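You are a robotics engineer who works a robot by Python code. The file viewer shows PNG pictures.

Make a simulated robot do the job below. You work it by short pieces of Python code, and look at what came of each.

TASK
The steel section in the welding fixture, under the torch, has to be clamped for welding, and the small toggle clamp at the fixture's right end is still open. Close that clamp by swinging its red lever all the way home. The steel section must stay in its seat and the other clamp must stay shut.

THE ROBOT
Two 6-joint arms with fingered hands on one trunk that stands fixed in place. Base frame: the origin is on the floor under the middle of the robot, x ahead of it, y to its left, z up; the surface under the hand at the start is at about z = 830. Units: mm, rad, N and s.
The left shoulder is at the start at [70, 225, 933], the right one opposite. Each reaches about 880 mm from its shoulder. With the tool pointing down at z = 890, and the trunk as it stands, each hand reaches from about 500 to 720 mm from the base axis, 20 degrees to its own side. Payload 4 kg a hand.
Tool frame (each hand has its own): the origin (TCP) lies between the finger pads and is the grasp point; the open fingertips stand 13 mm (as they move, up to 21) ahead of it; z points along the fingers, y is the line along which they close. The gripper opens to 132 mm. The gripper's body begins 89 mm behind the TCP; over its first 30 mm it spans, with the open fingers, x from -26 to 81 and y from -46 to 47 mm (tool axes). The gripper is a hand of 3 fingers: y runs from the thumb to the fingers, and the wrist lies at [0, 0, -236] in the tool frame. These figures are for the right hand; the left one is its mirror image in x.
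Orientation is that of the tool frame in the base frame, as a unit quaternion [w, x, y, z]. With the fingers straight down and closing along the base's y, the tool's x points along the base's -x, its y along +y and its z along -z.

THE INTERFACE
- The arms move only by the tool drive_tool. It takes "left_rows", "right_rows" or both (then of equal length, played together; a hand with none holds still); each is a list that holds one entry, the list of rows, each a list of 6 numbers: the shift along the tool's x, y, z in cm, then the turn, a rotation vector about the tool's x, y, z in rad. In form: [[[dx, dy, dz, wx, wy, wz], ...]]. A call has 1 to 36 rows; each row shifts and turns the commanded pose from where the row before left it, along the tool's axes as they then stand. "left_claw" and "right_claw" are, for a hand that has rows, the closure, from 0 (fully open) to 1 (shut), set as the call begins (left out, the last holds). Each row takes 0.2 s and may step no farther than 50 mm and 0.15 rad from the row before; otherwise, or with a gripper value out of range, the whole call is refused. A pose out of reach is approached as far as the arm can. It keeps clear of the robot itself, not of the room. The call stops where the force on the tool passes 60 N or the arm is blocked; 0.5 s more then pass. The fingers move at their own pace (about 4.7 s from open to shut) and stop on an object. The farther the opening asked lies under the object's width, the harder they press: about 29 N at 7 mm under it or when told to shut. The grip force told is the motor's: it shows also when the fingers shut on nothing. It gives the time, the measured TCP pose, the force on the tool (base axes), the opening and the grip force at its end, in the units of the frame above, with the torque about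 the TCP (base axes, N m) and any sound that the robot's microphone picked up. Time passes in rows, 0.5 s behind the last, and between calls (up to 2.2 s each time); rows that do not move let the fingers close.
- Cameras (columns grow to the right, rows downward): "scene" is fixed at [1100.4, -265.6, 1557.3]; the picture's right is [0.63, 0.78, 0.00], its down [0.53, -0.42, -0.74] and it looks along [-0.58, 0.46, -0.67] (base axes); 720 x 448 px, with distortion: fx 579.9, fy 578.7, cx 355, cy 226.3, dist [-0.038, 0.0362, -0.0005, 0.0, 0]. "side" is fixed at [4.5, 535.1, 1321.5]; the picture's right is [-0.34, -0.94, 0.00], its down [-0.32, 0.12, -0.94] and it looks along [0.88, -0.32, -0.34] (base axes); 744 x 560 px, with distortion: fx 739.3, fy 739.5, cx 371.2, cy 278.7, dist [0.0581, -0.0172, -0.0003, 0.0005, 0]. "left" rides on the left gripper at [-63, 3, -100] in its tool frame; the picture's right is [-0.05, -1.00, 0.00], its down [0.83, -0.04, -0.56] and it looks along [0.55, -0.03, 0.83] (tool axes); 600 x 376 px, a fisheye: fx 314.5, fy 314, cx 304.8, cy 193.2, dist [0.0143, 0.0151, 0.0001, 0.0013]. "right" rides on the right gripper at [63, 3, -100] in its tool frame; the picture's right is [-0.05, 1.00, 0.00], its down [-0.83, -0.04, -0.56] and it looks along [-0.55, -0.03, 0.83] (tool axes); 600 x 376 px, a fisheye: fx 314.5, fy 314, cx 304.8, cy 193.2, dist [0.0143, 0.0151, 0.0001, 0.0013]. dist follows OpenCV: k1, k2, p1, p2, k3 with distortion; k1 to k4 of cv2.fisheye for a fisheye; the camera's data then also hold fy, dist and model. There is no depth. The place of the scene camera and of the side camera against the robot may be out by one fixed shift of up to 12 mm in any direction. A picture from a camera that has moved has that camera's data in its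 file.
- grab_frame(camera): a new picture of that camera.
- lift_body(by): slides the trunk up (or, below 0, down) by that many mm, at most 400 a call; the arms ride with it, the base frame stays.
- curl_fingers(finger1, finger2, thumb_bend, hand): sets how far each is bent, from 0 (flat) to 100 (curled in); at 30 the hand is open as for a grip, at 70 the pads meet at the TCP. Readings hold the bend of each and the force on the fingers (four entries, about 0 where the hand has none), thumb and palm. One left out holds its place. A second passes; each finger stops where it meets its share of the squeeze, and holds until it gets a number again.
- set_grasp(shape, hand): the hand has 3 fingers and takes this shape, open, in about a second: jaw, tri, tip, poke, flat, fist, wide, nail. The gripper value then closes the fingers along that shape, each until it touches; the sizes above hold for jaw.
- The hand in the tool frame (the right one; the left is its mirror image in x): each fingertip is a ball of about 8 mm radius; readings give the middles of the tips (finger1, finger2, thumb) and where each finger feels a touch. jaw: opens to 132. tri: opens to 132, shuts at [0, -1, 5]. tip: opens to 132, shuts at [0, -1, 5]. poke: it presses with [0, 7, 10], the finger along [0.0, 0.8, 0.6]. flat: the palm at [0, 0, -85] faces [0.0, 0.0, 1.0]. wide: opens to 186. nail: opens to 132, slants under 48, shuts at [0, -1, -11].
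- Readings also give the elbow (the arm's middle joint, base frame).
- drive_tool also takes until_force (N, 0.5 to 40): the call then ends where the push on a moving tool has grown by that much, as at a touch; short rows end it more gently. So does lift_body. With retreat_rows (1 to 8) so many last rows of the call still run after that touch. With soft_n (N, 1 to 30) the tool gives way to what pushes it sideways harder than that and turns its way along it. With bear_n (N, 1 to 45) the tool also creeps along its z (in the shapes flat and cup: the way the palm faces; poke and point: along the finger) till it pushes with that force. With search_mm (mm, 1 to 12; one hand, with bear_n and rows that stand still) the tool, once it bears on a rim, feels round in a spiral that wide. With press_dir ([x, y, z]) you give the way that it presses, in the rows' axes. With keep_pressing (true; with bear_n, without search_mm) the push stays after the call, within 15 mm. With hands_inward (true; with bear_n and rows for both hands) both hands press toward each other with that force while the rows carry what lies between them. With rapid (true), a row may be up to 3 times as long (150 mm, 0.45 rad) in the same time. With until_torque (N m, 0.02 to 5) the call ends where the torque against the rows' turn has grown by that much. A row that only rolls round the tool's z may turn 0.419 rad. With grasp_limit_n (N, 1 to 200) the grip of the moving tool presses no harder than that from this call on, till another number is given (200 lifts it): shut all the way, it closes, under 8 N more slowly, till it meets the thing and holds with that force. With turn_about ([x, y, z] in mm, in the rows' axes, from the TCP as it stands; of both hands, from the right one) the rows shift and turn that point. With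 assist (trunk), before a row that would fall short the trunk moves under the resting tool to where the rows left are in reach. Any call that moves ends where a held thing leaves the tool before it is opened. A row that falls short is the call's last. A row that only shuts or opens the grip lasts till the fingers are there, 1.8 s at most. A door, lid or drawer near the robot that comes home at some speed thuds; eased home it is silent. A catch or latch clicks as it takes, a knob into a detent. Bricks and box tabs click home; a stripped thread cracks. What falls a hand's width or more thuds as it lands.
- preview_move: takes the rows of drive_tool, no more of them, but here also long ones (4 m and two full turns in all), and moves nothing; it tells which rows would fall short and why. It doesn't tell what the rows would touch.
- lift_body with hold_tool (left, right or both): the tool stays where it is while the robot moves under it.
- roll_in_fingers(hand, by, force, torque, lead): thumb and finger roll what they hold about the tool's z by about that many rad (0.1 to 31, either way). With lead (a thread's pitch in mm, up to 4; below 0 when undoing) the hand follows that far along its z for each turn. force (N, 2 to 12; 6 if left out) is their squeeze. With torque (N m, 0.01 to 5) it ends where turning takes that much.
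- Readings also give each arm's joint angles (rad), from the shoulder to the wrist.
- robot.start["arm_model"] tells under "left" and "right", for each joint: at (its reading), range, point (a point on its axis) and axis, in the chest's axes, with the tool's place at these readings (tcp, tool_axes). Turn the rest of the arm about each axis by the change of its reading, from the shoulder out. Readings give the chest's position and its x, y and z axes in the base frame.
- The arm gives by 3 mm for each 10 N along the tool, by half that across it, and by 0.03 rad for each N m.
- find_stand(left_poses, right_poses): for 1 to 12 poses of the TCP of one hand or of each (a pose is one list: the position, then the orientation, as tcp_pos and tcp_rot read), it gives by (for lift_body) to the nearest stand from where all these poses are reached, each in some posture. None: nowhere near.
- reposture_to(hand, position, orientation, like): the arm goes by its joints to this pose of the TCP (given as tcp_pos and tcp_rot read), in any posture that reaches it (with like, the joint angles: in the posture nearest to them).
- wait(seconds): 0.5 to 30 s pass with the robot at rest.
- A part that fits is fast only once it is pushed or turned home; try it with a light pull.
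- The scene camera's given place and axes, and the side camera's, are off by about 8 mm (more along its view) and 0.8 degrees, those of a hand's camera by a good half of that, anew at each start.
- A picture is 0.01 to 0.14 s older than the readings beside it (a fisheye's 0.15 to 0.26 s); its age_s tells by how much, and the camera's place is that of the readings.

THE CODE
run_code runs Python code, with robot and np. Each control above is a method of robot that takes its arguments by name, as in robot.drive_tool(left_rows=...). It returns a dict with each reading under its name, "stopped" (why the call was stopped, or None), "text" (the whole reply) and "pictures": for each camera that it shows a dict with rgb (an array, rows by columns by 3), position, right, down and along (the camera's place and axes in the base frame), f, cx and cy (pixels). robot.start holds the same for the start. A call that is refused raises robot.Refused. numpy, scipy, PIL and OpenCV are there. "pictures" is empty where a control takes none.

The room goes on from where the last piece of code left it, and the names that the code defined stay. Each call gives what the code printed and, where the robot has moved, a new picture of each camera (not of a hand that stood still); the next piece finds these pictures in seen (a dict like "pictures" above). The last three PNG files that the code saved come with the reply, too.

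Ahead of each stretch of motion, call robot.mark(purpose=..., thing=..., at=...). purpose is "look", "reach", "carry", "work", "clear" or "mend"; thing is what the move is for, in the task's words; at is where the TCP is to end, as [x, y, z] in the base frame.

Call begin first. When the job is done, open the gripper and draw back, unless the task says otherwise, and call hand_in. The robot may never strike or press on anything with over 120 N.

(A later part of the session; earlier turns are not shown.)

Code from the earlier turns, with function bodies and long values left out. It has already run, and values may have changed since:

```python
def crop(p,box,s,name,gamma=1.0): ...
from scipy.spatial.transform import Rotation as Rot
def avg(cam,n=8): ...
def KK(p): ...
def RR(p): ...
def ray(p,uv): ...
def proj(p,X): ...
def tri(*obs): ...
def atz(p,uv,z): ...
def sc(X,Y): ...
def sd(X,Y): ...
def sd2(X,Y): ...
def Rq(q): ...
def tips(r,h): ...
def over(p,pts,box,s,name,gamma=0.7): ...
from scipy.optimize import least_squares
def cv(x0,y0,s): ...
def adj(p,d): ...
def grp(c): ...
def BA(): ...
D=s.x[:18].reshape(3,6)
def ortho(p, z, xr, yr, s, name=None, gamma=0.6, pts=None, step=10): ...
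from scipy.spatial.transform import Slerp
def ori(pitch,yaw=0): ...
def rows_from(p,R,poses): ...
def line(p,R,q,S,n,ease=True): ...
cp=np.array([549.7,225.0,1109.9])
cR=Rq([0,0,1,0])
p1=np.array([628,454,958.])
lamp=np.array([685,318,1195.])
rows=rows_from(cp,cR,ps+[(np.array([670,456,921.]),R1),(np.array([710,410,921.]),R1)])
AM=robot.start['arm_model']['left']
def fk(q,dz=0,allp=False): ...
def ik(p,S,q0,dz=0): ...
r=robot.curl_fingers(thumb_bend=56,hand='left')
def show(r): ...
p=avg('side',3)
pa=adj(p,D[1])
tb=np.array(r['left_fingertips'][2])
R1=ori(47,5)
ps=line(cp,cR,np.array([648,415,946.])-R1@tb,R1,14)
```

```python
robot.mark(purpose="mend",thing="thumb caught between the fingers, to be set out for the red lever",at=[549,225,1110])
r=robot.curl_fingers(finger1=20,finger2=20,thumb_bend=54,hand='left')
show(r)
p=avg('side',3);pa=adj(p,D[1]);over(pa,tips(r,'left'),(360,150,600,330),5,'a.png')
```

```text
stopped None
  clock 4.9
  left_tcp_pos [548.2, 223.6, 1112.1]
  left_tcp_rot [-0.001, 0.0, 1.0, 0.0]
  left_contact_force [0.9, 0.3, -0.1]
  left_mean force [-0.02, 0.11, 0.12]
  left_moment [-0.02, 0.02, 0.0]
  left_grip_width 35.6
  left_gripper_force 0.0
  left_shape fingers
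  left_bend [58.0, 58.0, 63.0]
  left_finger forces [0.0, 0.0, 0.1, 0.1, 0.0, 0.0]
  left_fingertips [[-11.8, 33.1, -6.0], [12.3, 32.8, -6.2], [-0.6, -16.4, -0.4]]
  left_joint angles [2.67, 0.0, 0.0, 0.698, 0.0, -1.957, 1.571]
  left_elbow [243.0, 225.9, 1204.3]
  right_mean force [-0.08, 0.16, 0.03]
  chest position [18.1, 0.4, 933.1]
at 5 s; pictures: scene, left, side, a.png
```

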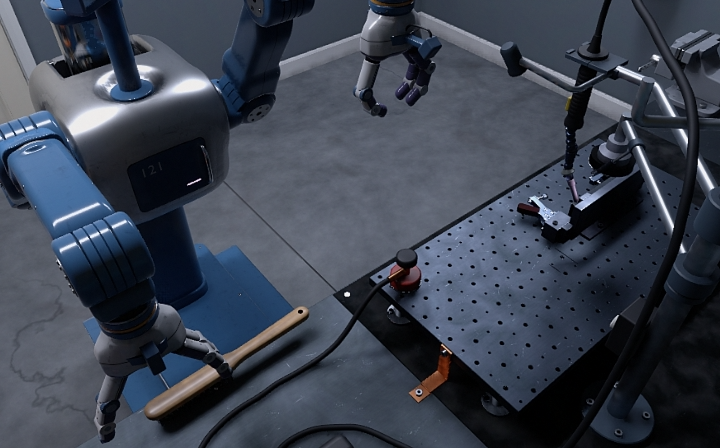

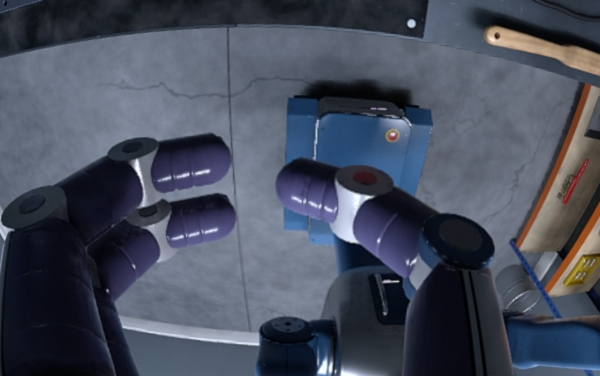

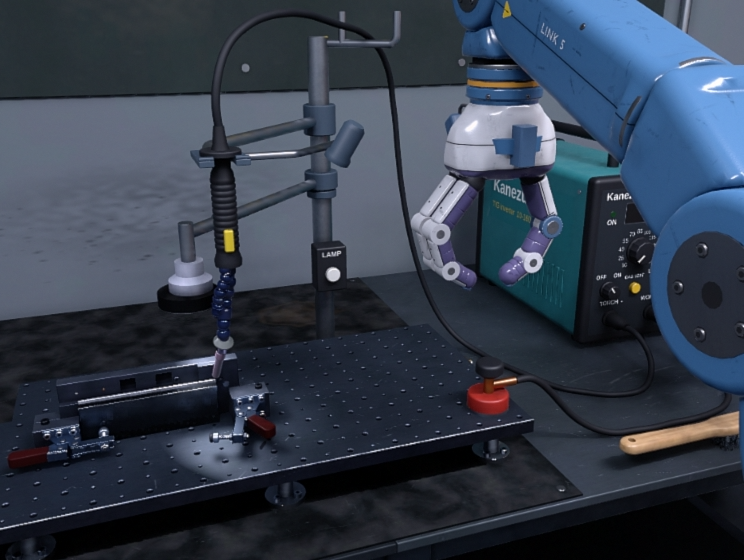

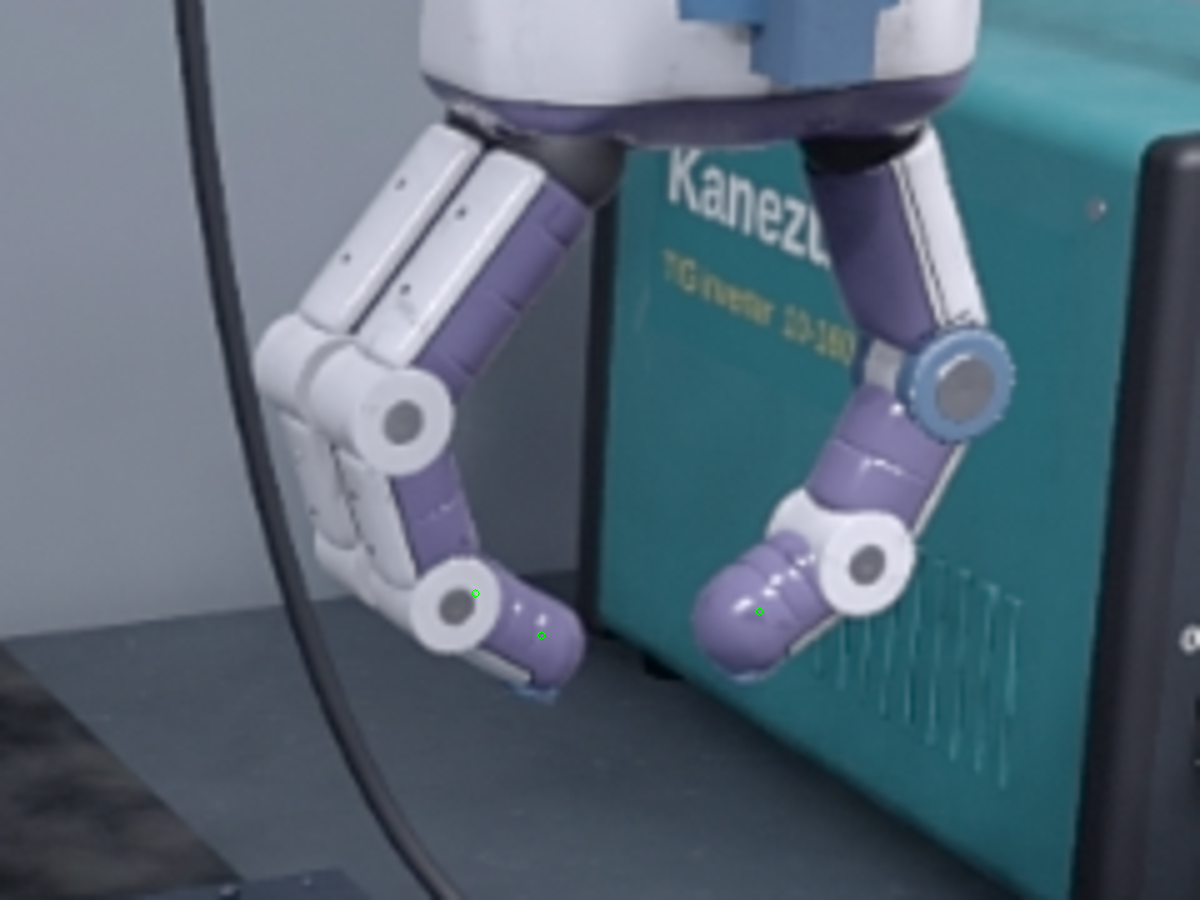

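```python
tb=np.array([0,-36,12.])
R1=ori(47,5)@Rot.from_euler('z',8,degrees=True).as_matrix()
p1=np.array([648,414,947.])-R1@tb
ps=line(cp,cR,p1,R1,15)
pv=robot.preview_move(left_rows=[rows_from(cp,cR,ps+[(np.array([678,415,914.])-R1@tb,R1),(np.array([714,370,914.])-R1@tb,R1)])])['text'];print(pv,p1)
print([int(np.linalg.norm(q+S@np.array([-63,3,-100])-lamp)) for q,S in ps])
if pv.startswith('every row'):
    robot.mark(purpose="reach",thing="red lever of the open toggle clamp",at=p1.round().tolist())
    r=robot.drive_tool(left_rows=[rows_from(cp,cR,ps)]);cp,cR=p1,R1;show(r);print(tips(r,'left'))
```

```text
every row is in reach
left fingertips at the last pose, as now bent (base frame): [[711.0, 437.0, 944.0], [694.0, 438.0, 928.0], [705.0, 388.0, 928.0]] [640.39  449.12  959.193]
[114, 107, 98, 87, 78, 74, 77, 88, 105, 123, 142, 158, 172, 181, 184]
stopped None
  clock 8.3
  left_tcp_pos [641.9, 448.1, 961.9]
  left_tcp_rot [0.364, 0.027, 0.93, 0.039]
  left_contact_force [0.1, -0.1, -0.2]
  left_moment [-0.02, 0.02, 0.0]
  left_grip_width 101.5
  left_gripper_force 0.1
  left_shape fingers
  left_bend [20.0, 20.0, 46.0]
  left_finger forces [0.0, 0.1, 0.0, 0.1, 0.0, 0.1]
  left_fingertips [[-12.4, 83.8, 1.6], [12.4, 84.0, 0.6], [0.0, -32.0, 2.3]]
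  left_joint angles [2.971, 0.656, 0.0, 1.592, -0.764, -0.62, 1.588]
  left_elbow [141.6, 422.4, 1179.9]
  chest position [18.0, 0.4, 933.1]
[[653.912 530.632 976.83 ]
 [635.047 532.729 960.836]
 [642.764 416.366 957.265]]
at 8 s; pictures: scene, left, side
```

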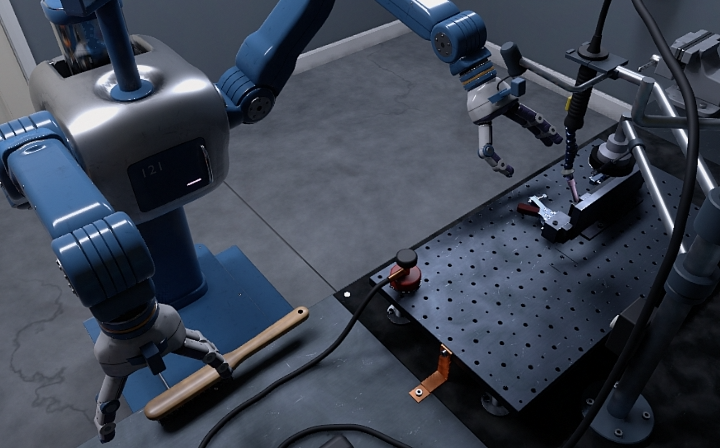

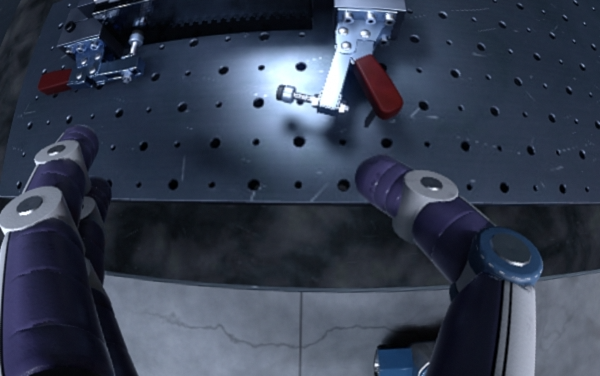

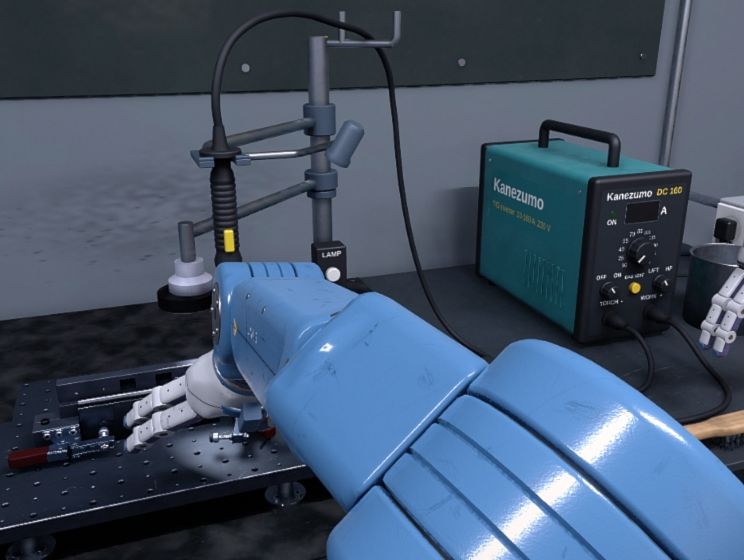

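```python
LF1=avg('left',6);SC1=avg('scene',6);SD1=avg('side',4);r1=r
crop(LF1,(260,0,460,230),5,'a.png',0.8)
over(adj(SC1,D[0]),tips(r,'left'),(460,90,600,250),7,'b.png')
ortho(adj(LF1,D[2]),919,(660,770),(360,470),8,'c.png',0.9)
print(proj(adj(LF1,D[2]),tips(r,'left')),proj(LF1,tips(r,'left')))
```

```text
[[ 81.32  140.176]
 [ 95.967 194.113]
 [380.455 176.501]] [[102.231 147.147]
 [115.148 198.187]
 [385.732 183.308]]
at 8 s; pictures: a.png, b.png, c.png
```

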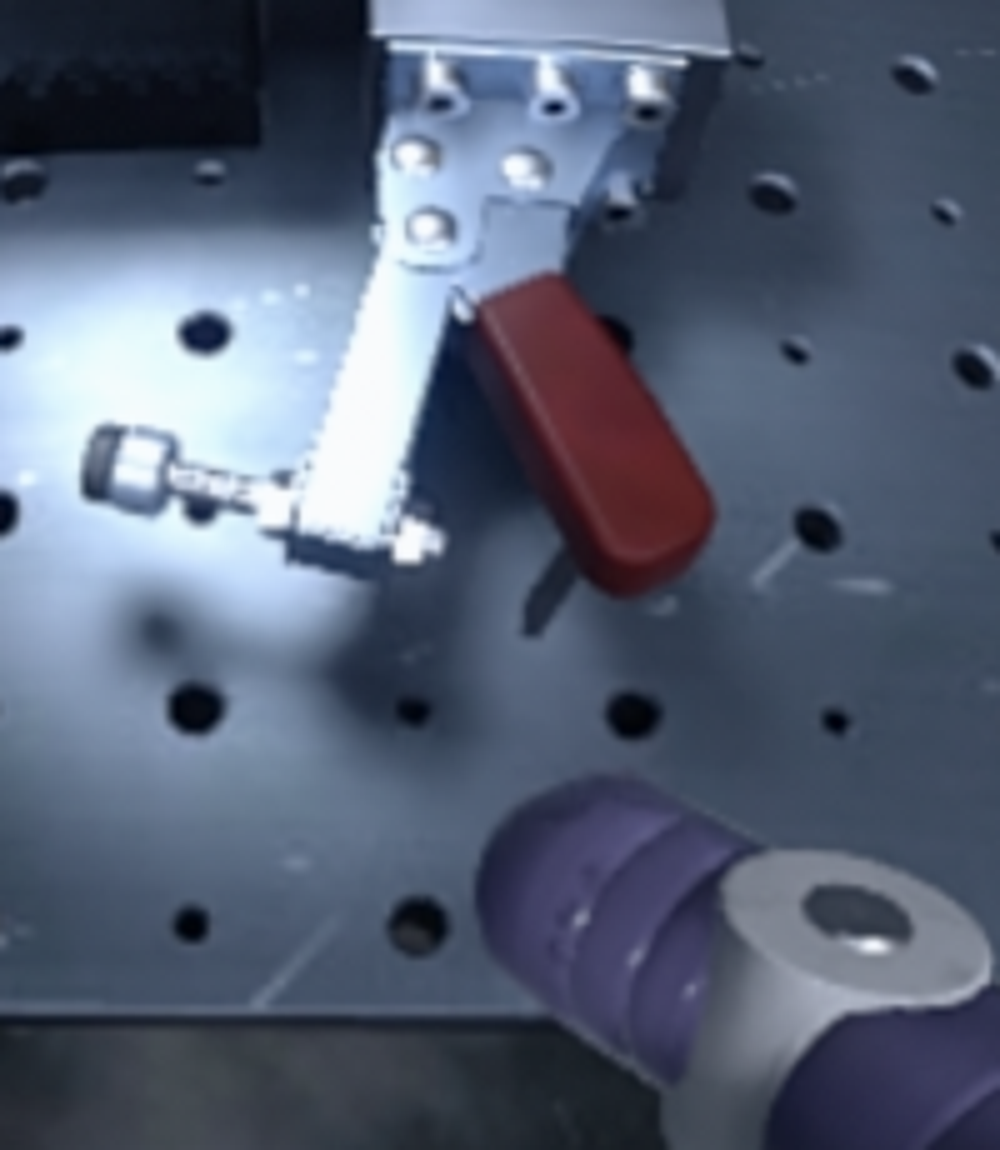

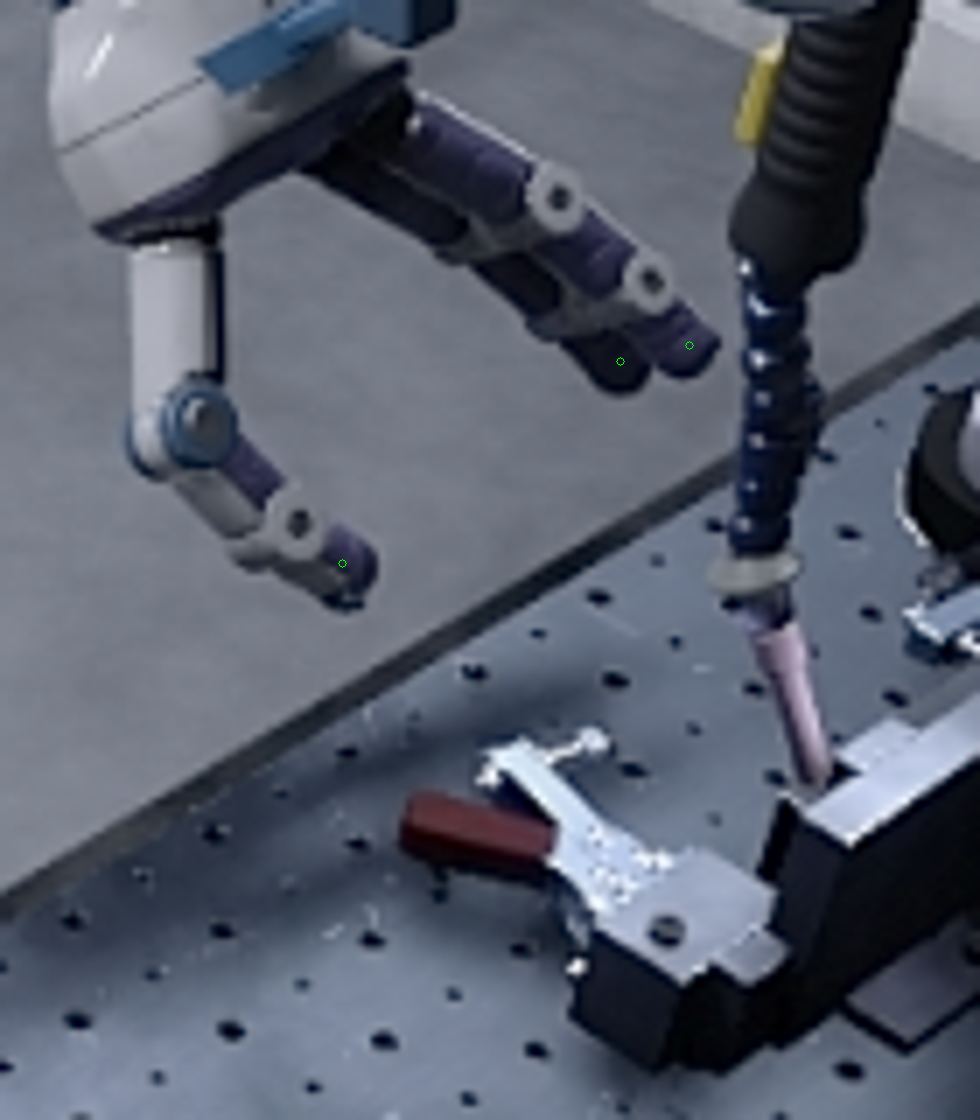

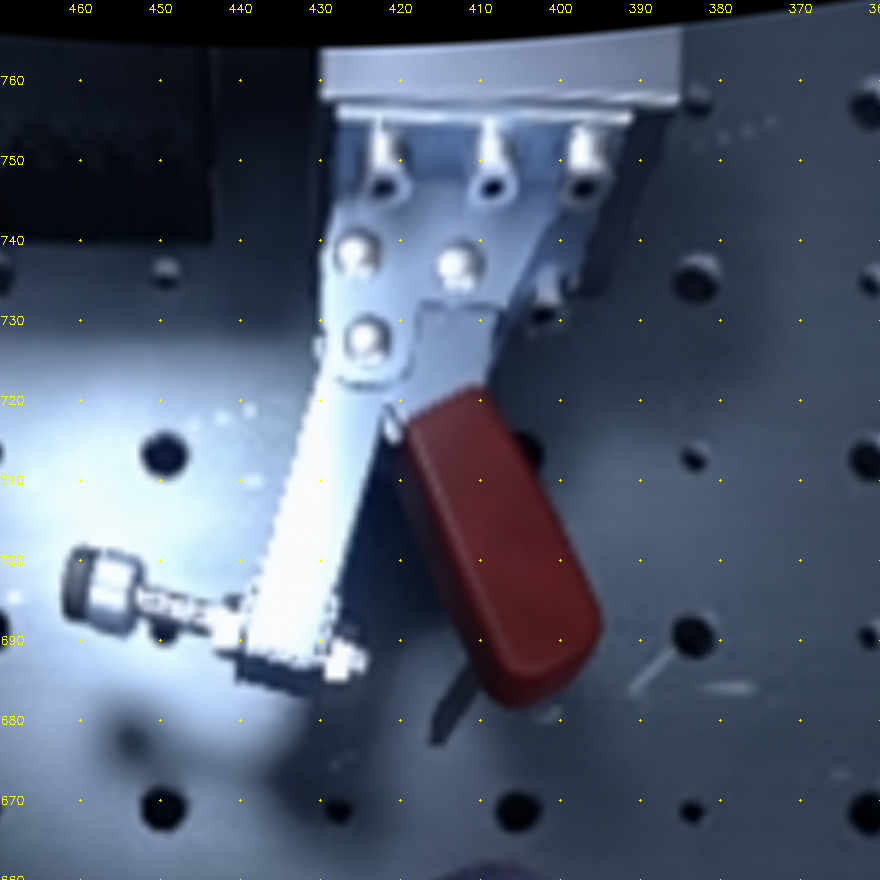

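```python
tb=np.array(r['left_fingertips'][2])
p2=np.array([678,416.5,914.5])-R1@tb
robot.mark(purpose="reach",thing="red lever of the open toggle clamp",at=p2.round().tolist())
r=robot.drive_tool(left_rows=[rows_from(cp,cR,line(cp,cR,p2,R1,12))],until_force=4);print(r['text'].split('right_')[0]);show(r);print(tips(r,'left'),p2)
cp=p2
def look(box=(260,60,500,260),s=4):
    global LFn,SCn
    LFn=avg('left',3);SCn=avg('scene',4)
    crop(LFn,box,s,'a.png',0.8)
    over(adj(SCn,D[0]),tips(r,'left'),(480,130,610,260),8,'b.png')
    ortho(adj(LFn,D[2]),919,(660,770),(350,480),8,'c.png',0.8)
look()
```

```text
clock: 11.6
left_tcp_pos: [677.5, 449.2, 919.6]
left_tcp_rot: [0.364, 0.027, 0.93, 0.039]
left_contact_force: [0.5, -0.1, -0.1]
left_moment: [-0.02, -0.03, -0.01]
left_grip_width: 101.5
left_gripper_force: 0.0
left_shape: fingers
left_bend: [20.0, 20.0, 46.0]
left_finger forces: [0.1, 0.0, 0.0, 0.0, 0.1, 0.1]
left_fingertips: [[-12.4, 83.8, 1.6], [12.4, 84.0, 0.6], [0.0, -32.0, 2.3]]
left_joint angles: [2.806, 0.613, 0.0, 1.522, -0.67, -0.51, 1.529]
left_elbow: [184.7, 409.2, 1169.9]

stopped None
  clock 11.6
  left_tcp_pos [677.5, 449.2, 919.6]
  left_tcp_rot [0.364, 0.027, 0.93, 0.039]
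  left_contact_force [0.5, -0.1, -0.1]
  left_moment [-0.02, -0.03, -0.01]
  left_grip_width 101.5
  left_gripper_force 0.0
  left_shape fingers
  left_bend [20.0, 20.0, 46.0]
  left_finger forces [0.1, 0.0, 0.0, 0.0, 0.1, 0.1]
  left_fingertips [[-12.4, 83.8, 1.6], [12.4, 84.0, 0.6], [0.0, -32.0, 2.3]]
  left_joint angles [2.806, 0.613, 0.0, 1.522, -0.67, -0.51, 1.529]
  left_elbow [184.7, 409.2, 1169.9]
  chest position [18.1, 0.4, 933.1]
[[689.512 531.732 934.53 ]
 [670.647 533.829 918.536]
 [678.364 417.466 914.965]] [676.92  448.215 919.219]
at 12 s; pictures: scene, left, side, a.png, b.png, c.png
```

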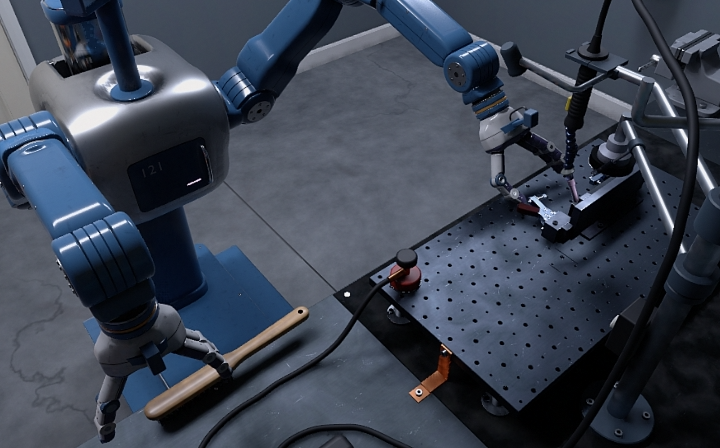

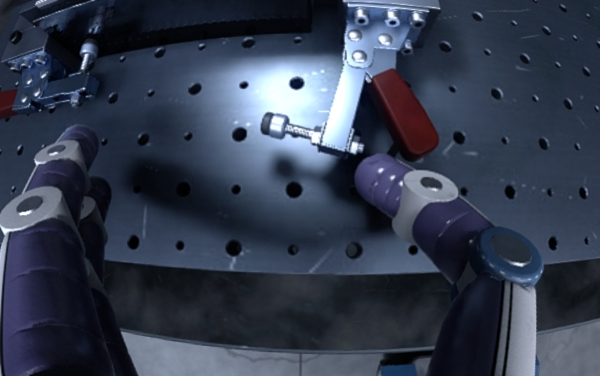

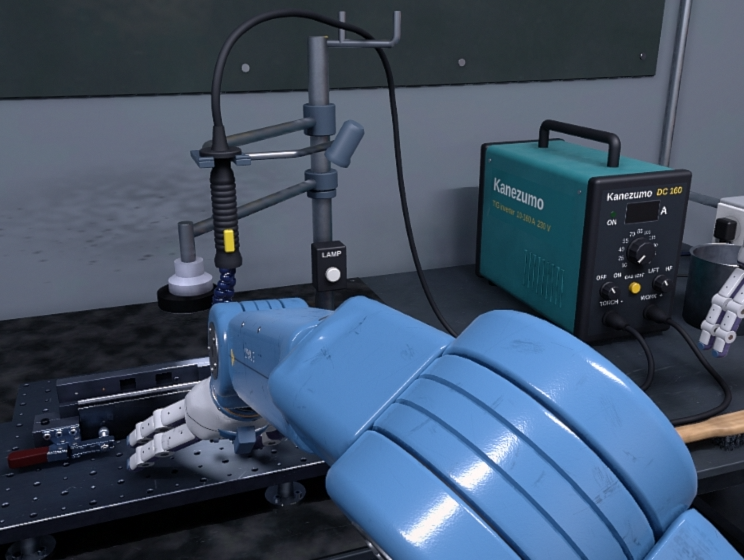

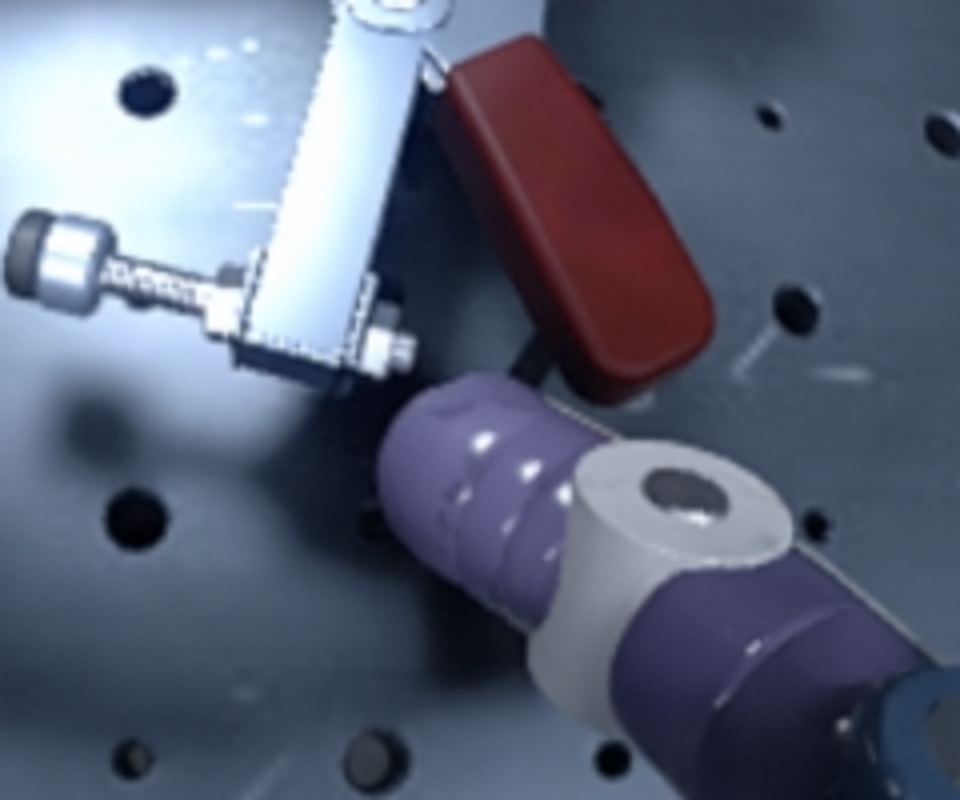

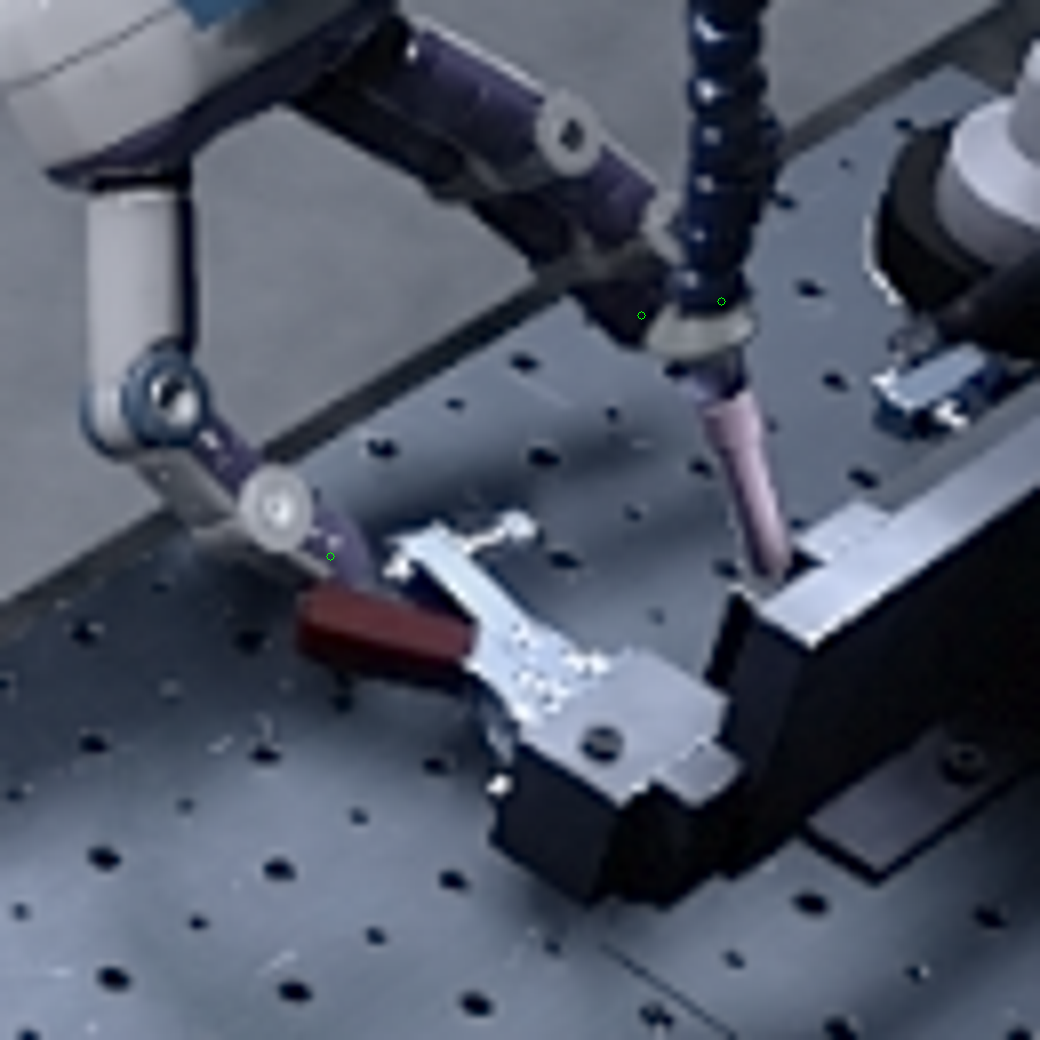

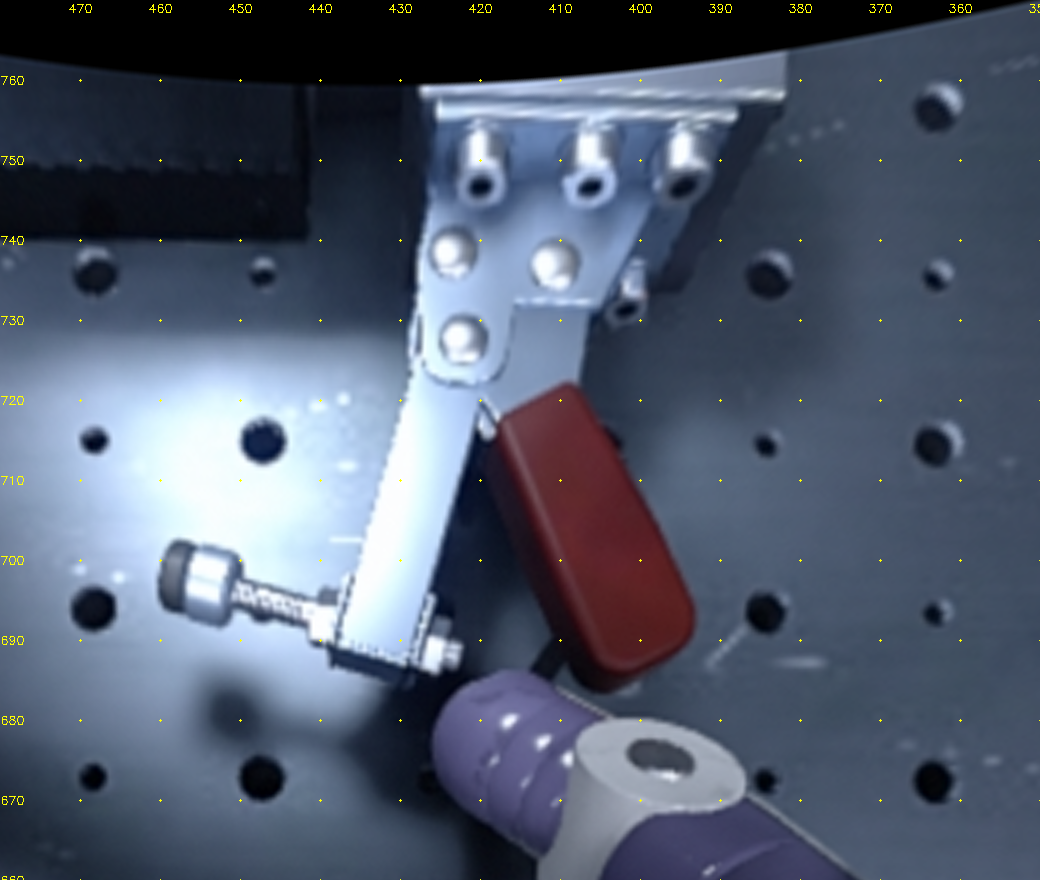

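```python
off=cp-np.array(r['left_tcp_pos'])
piv=np.array([736.5,410.7])
def ball(th,a,b,z=914.5):
    t=np.radians(th);u=np.array([-np.sin(t),-np.cos(t)]);n=np.array([-np.cos(t),np.sin(t)])
    return np.r_[piv+a*u+b*n,z]
def pose(B): return (B-R1@tb+off,R1)
ths=np.linspace(65.5,15,13)
Bs=[ball(t,np.interp(t,[25,35,45,55,65.5],[42,42.5,44,46,48]),np.interp(t,[25,35,45,55,65.5],[24,24.2,24.7,25.3,26])) for t in ths]
ps=[pose(B) for B in Bs];print(np.array(Bs).round(1))
robot.mark(purpose="work",thing="red lever of the open toggle clamp",at=ps[-1][0].round().tolist())
r=robot.drive_tool(left_rows=[rows_from(cp,cR,ps)],until_force=18);show(r);print(r['text'][-300:]);print(tips(r,'left'),ps[-1][0])
if not r['stopped']: cp=ps[-1][0]
look((200,20,500,260),3)
```

```text
[[682.  414.5 914.5]
 [682.7 410.6 914.5]
 [683.7 406.8 914.5]
 [685.  403.3 914.5]
 [686.5 399.9 914.5]
 [688.1 396.6 914.5]
 [689.9 393.5 914.5]
 [691.8 390.5 914.5]
 [693.7 387.5 914.5]
 [695.7 384.5 914.5]
 [697.8 381.7 914.5]
 [700.  378.9 914.5]
 [702.4 376.3 914.5]]
stopped None
  clock 14.9
  left_tcp_pos [702.2, 406.9, 920.0]
  left_tcp_rot [0.362, 0.027, 0.931, 0.039]
  left_contact_force [-0.2, -0.4, 0.6]
  left_moment [-0.05, 0.01, -0.01]
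  left_grip_width 101.1
  left_gripper_force 0.0
  left_shape fingers
  left_bend [20.0, 20.0, 45.0]
  left_finger forces [0.1, 0.1, 0.1, 0.0, 0.1, 0.0]
  left_fingertips [[-12.4, 83.8, 1.6], [12.4, 84.0, 0.6], [0.0, -30.7, 2.7]]
  left_joint angles [2.73, 0.469, 0.0, 1.494, -0.517, -0.463, 1.52]
  left_elbow [214.8, 371.1, 1184.6]
  chest position [18.0, 0.5, 933.1]
0.0, 0.644, 0.002, -1.646, -1.571]
right_elbow: [328.1, -224.2, 1130.1]
left joints allow a turn about the tool's z of: [4.363, -1.396]
trunk travel left (down, up): [-466.0, 374.0]
chest position: [18.0, 0.5, 933.1]
chest axes: [[0.9998, 0.0, -0.0191], [0.0, 1.0, -0.0001], [0.0191, 0.0001, 0.9998]]
[[714.261 489.434 934.879]
 [695.325 491.527 918.969]
 [703.349 376.481 915.186]] [700.788 407.073 918.839]
at 15 s; pictures: scene, left, side, a.png, b.png, c.png
```

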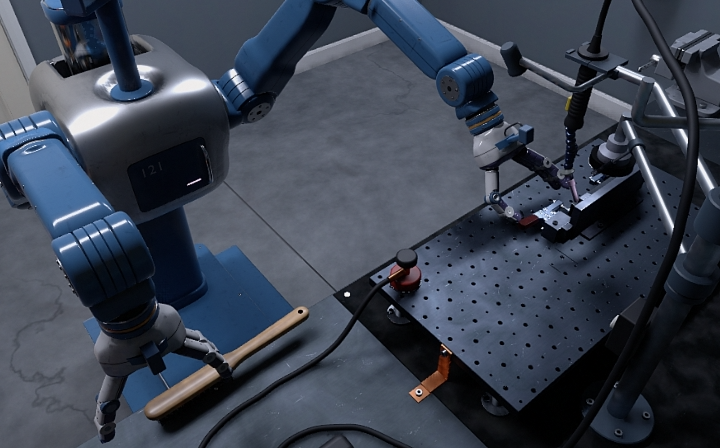

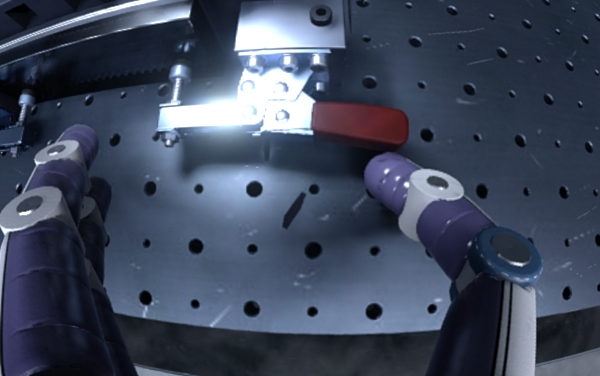

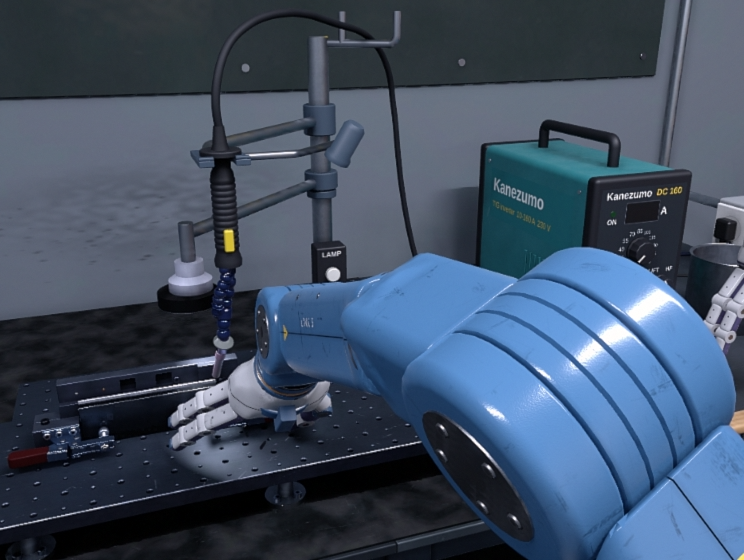

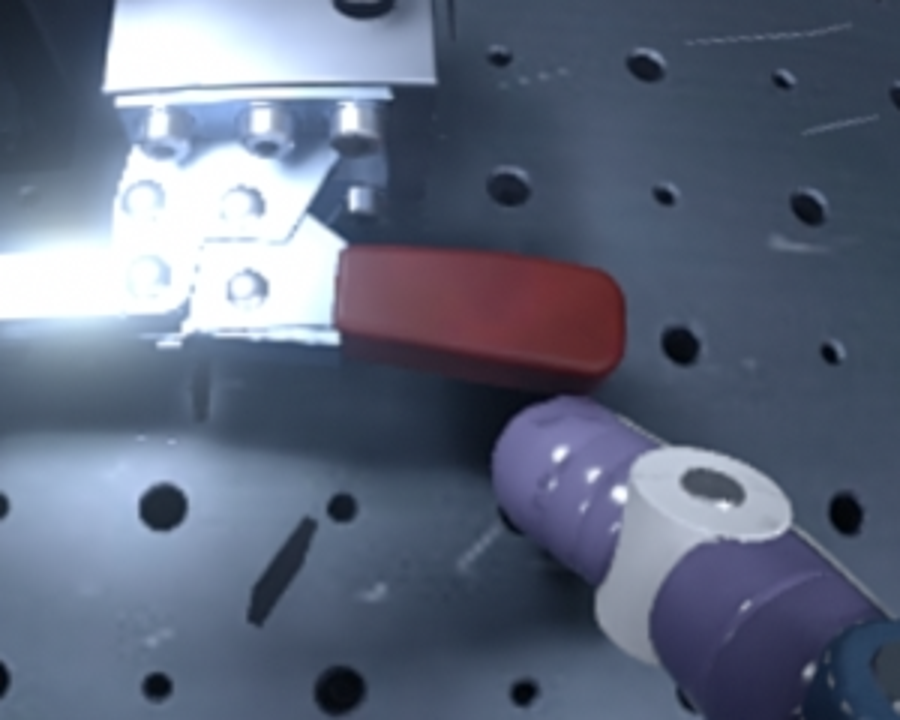

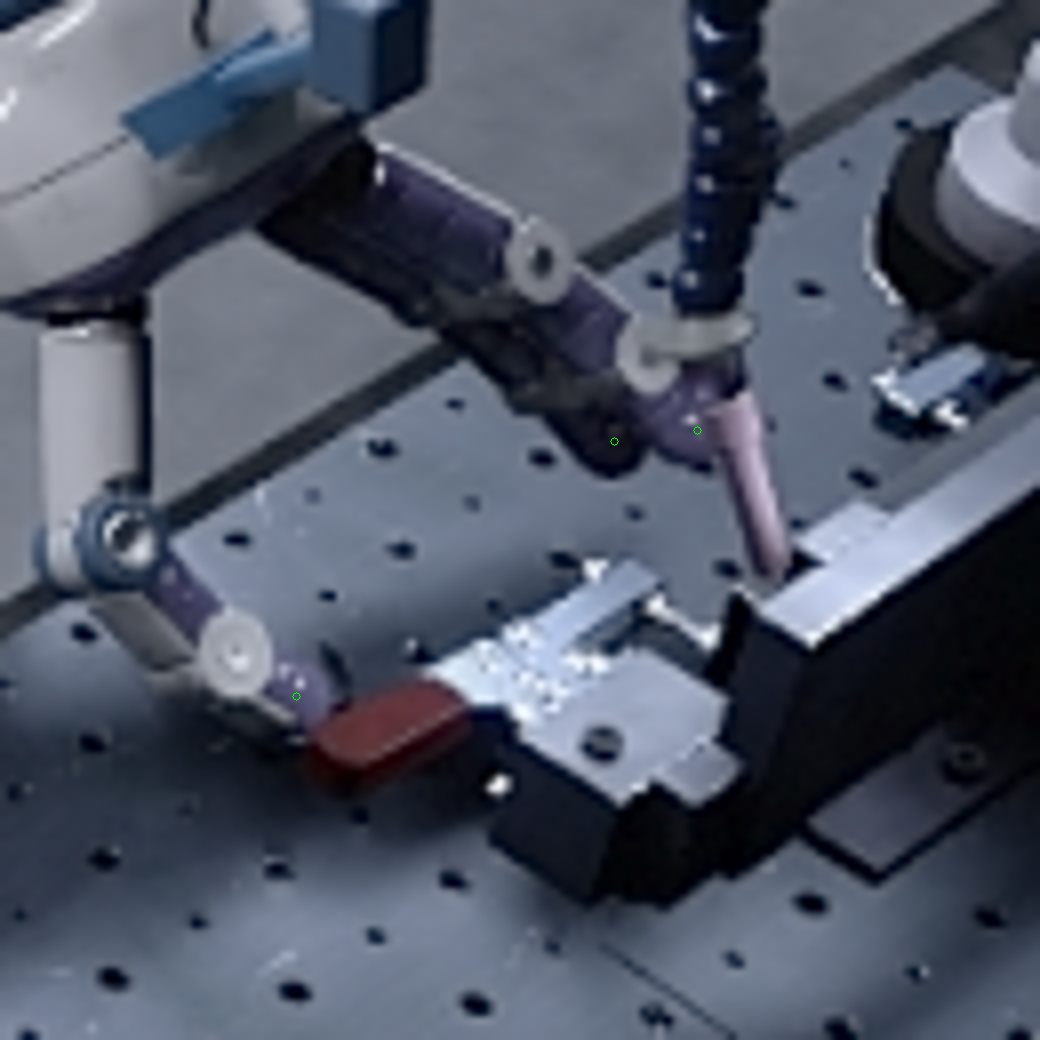

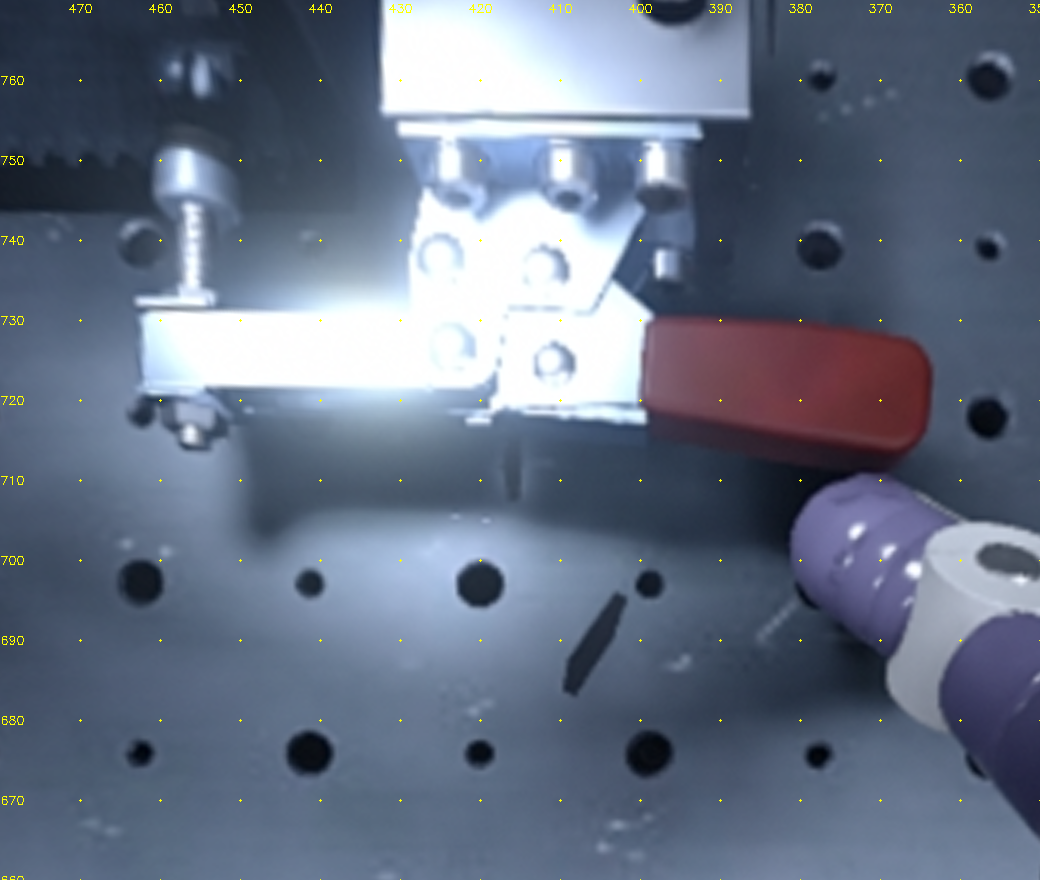

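```python
d=np.array([1,-0.2,0]);ps=[(cp+d*1.2*i,R1) for i in range(1,14)]
robot.mark(purpose="work",thing="red lever of the open toggle clamp",at=(cp+d*9).round().tolist())
r=robot.drive_tool(left_rows=[rows_from(cp,cR,ps)],until_force=25);print(r['text']);print(tips(r,'left'),ps[-1][0])
if not r['stopped']: cp=ps[-1][0]
look((130,20,480,260),3)
```

```text
clock: 17.7
left_tcp_pos: [709.1, 403.0, 920.4]
left_tcp_rot: [0.361, 0.032, 0.931, 0.038]
left_contact_force: [-18.2, 0.9, -4.0]
left_moment: [0.09, 0.18, -0.46]
left_grip_width: 96.8
left_gripper_force: 9.0
left_shape: fingers
left_bend: [20.0, 20.0, 55.0]
left_finger forces: [0.1, 0.1, 0.0, 0.0, 17.9, 0.0]
left_fingertips: [[-12.4, 83.8, 1.6], [12.4, 84.0, 0.6], [0.0, -27.1, 0.6]]
left_touch: [-, -, [-5.4, -27.5, 10.7]]
left_joint angles: [2.693, 0.44, 0.0, 1.449, -0.442, -0.475, 1.464]
left_elbow: [225.3, 361.3, 1183.1]
right_tcp_pos: [662.5, -223.7, 943.8]
right_tcp_rot: [0.004, 0.0, 1.0, 0.001]
right_contact_force: [-0.1, -0.2, -0.7]
right_moment: [0.03, 0.03, 0.0]
right_grip_width: 131.8
right_gripper_force: 0.1
right_shape: jaw
right_bend: [30.0, 30.0, 30.0]
right_finger forces: [0.1, 0.1, 0.1, 0.0, 0.1, 0.0]
right_fingertips: [[12.0, 73.7, 4.7], [-12.3, 73.6, 5.4], [-0.2, -75.7, 3.2]]
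right_joint angles: [2.313, 0.0, 0.0, 0.641, 0.002, -1.646, -1.571]
right_elbow: [328.1, -224.2, 1130.1]
left joints allow a turn about the tool's z of: [4.363, -1.571]
trunk travel left (down, up): [-466.0, 374.0]
chest position: [15.7, 0.6, 932.8]
chest axes: [[0.9999, 0.0, -0.0166], [0.0, 1.0, -0.0005], [0.0166, 0.0005, 0.9999]]
heard: click
[[722.016 485.383 935.399]
 [703.065 487.693 919.537]
 [708.633 376.062 917.413]] [716.388 403.953 918.839]
at 18 s; pictures: scene, left, side, a.png, b.png, c.png
```

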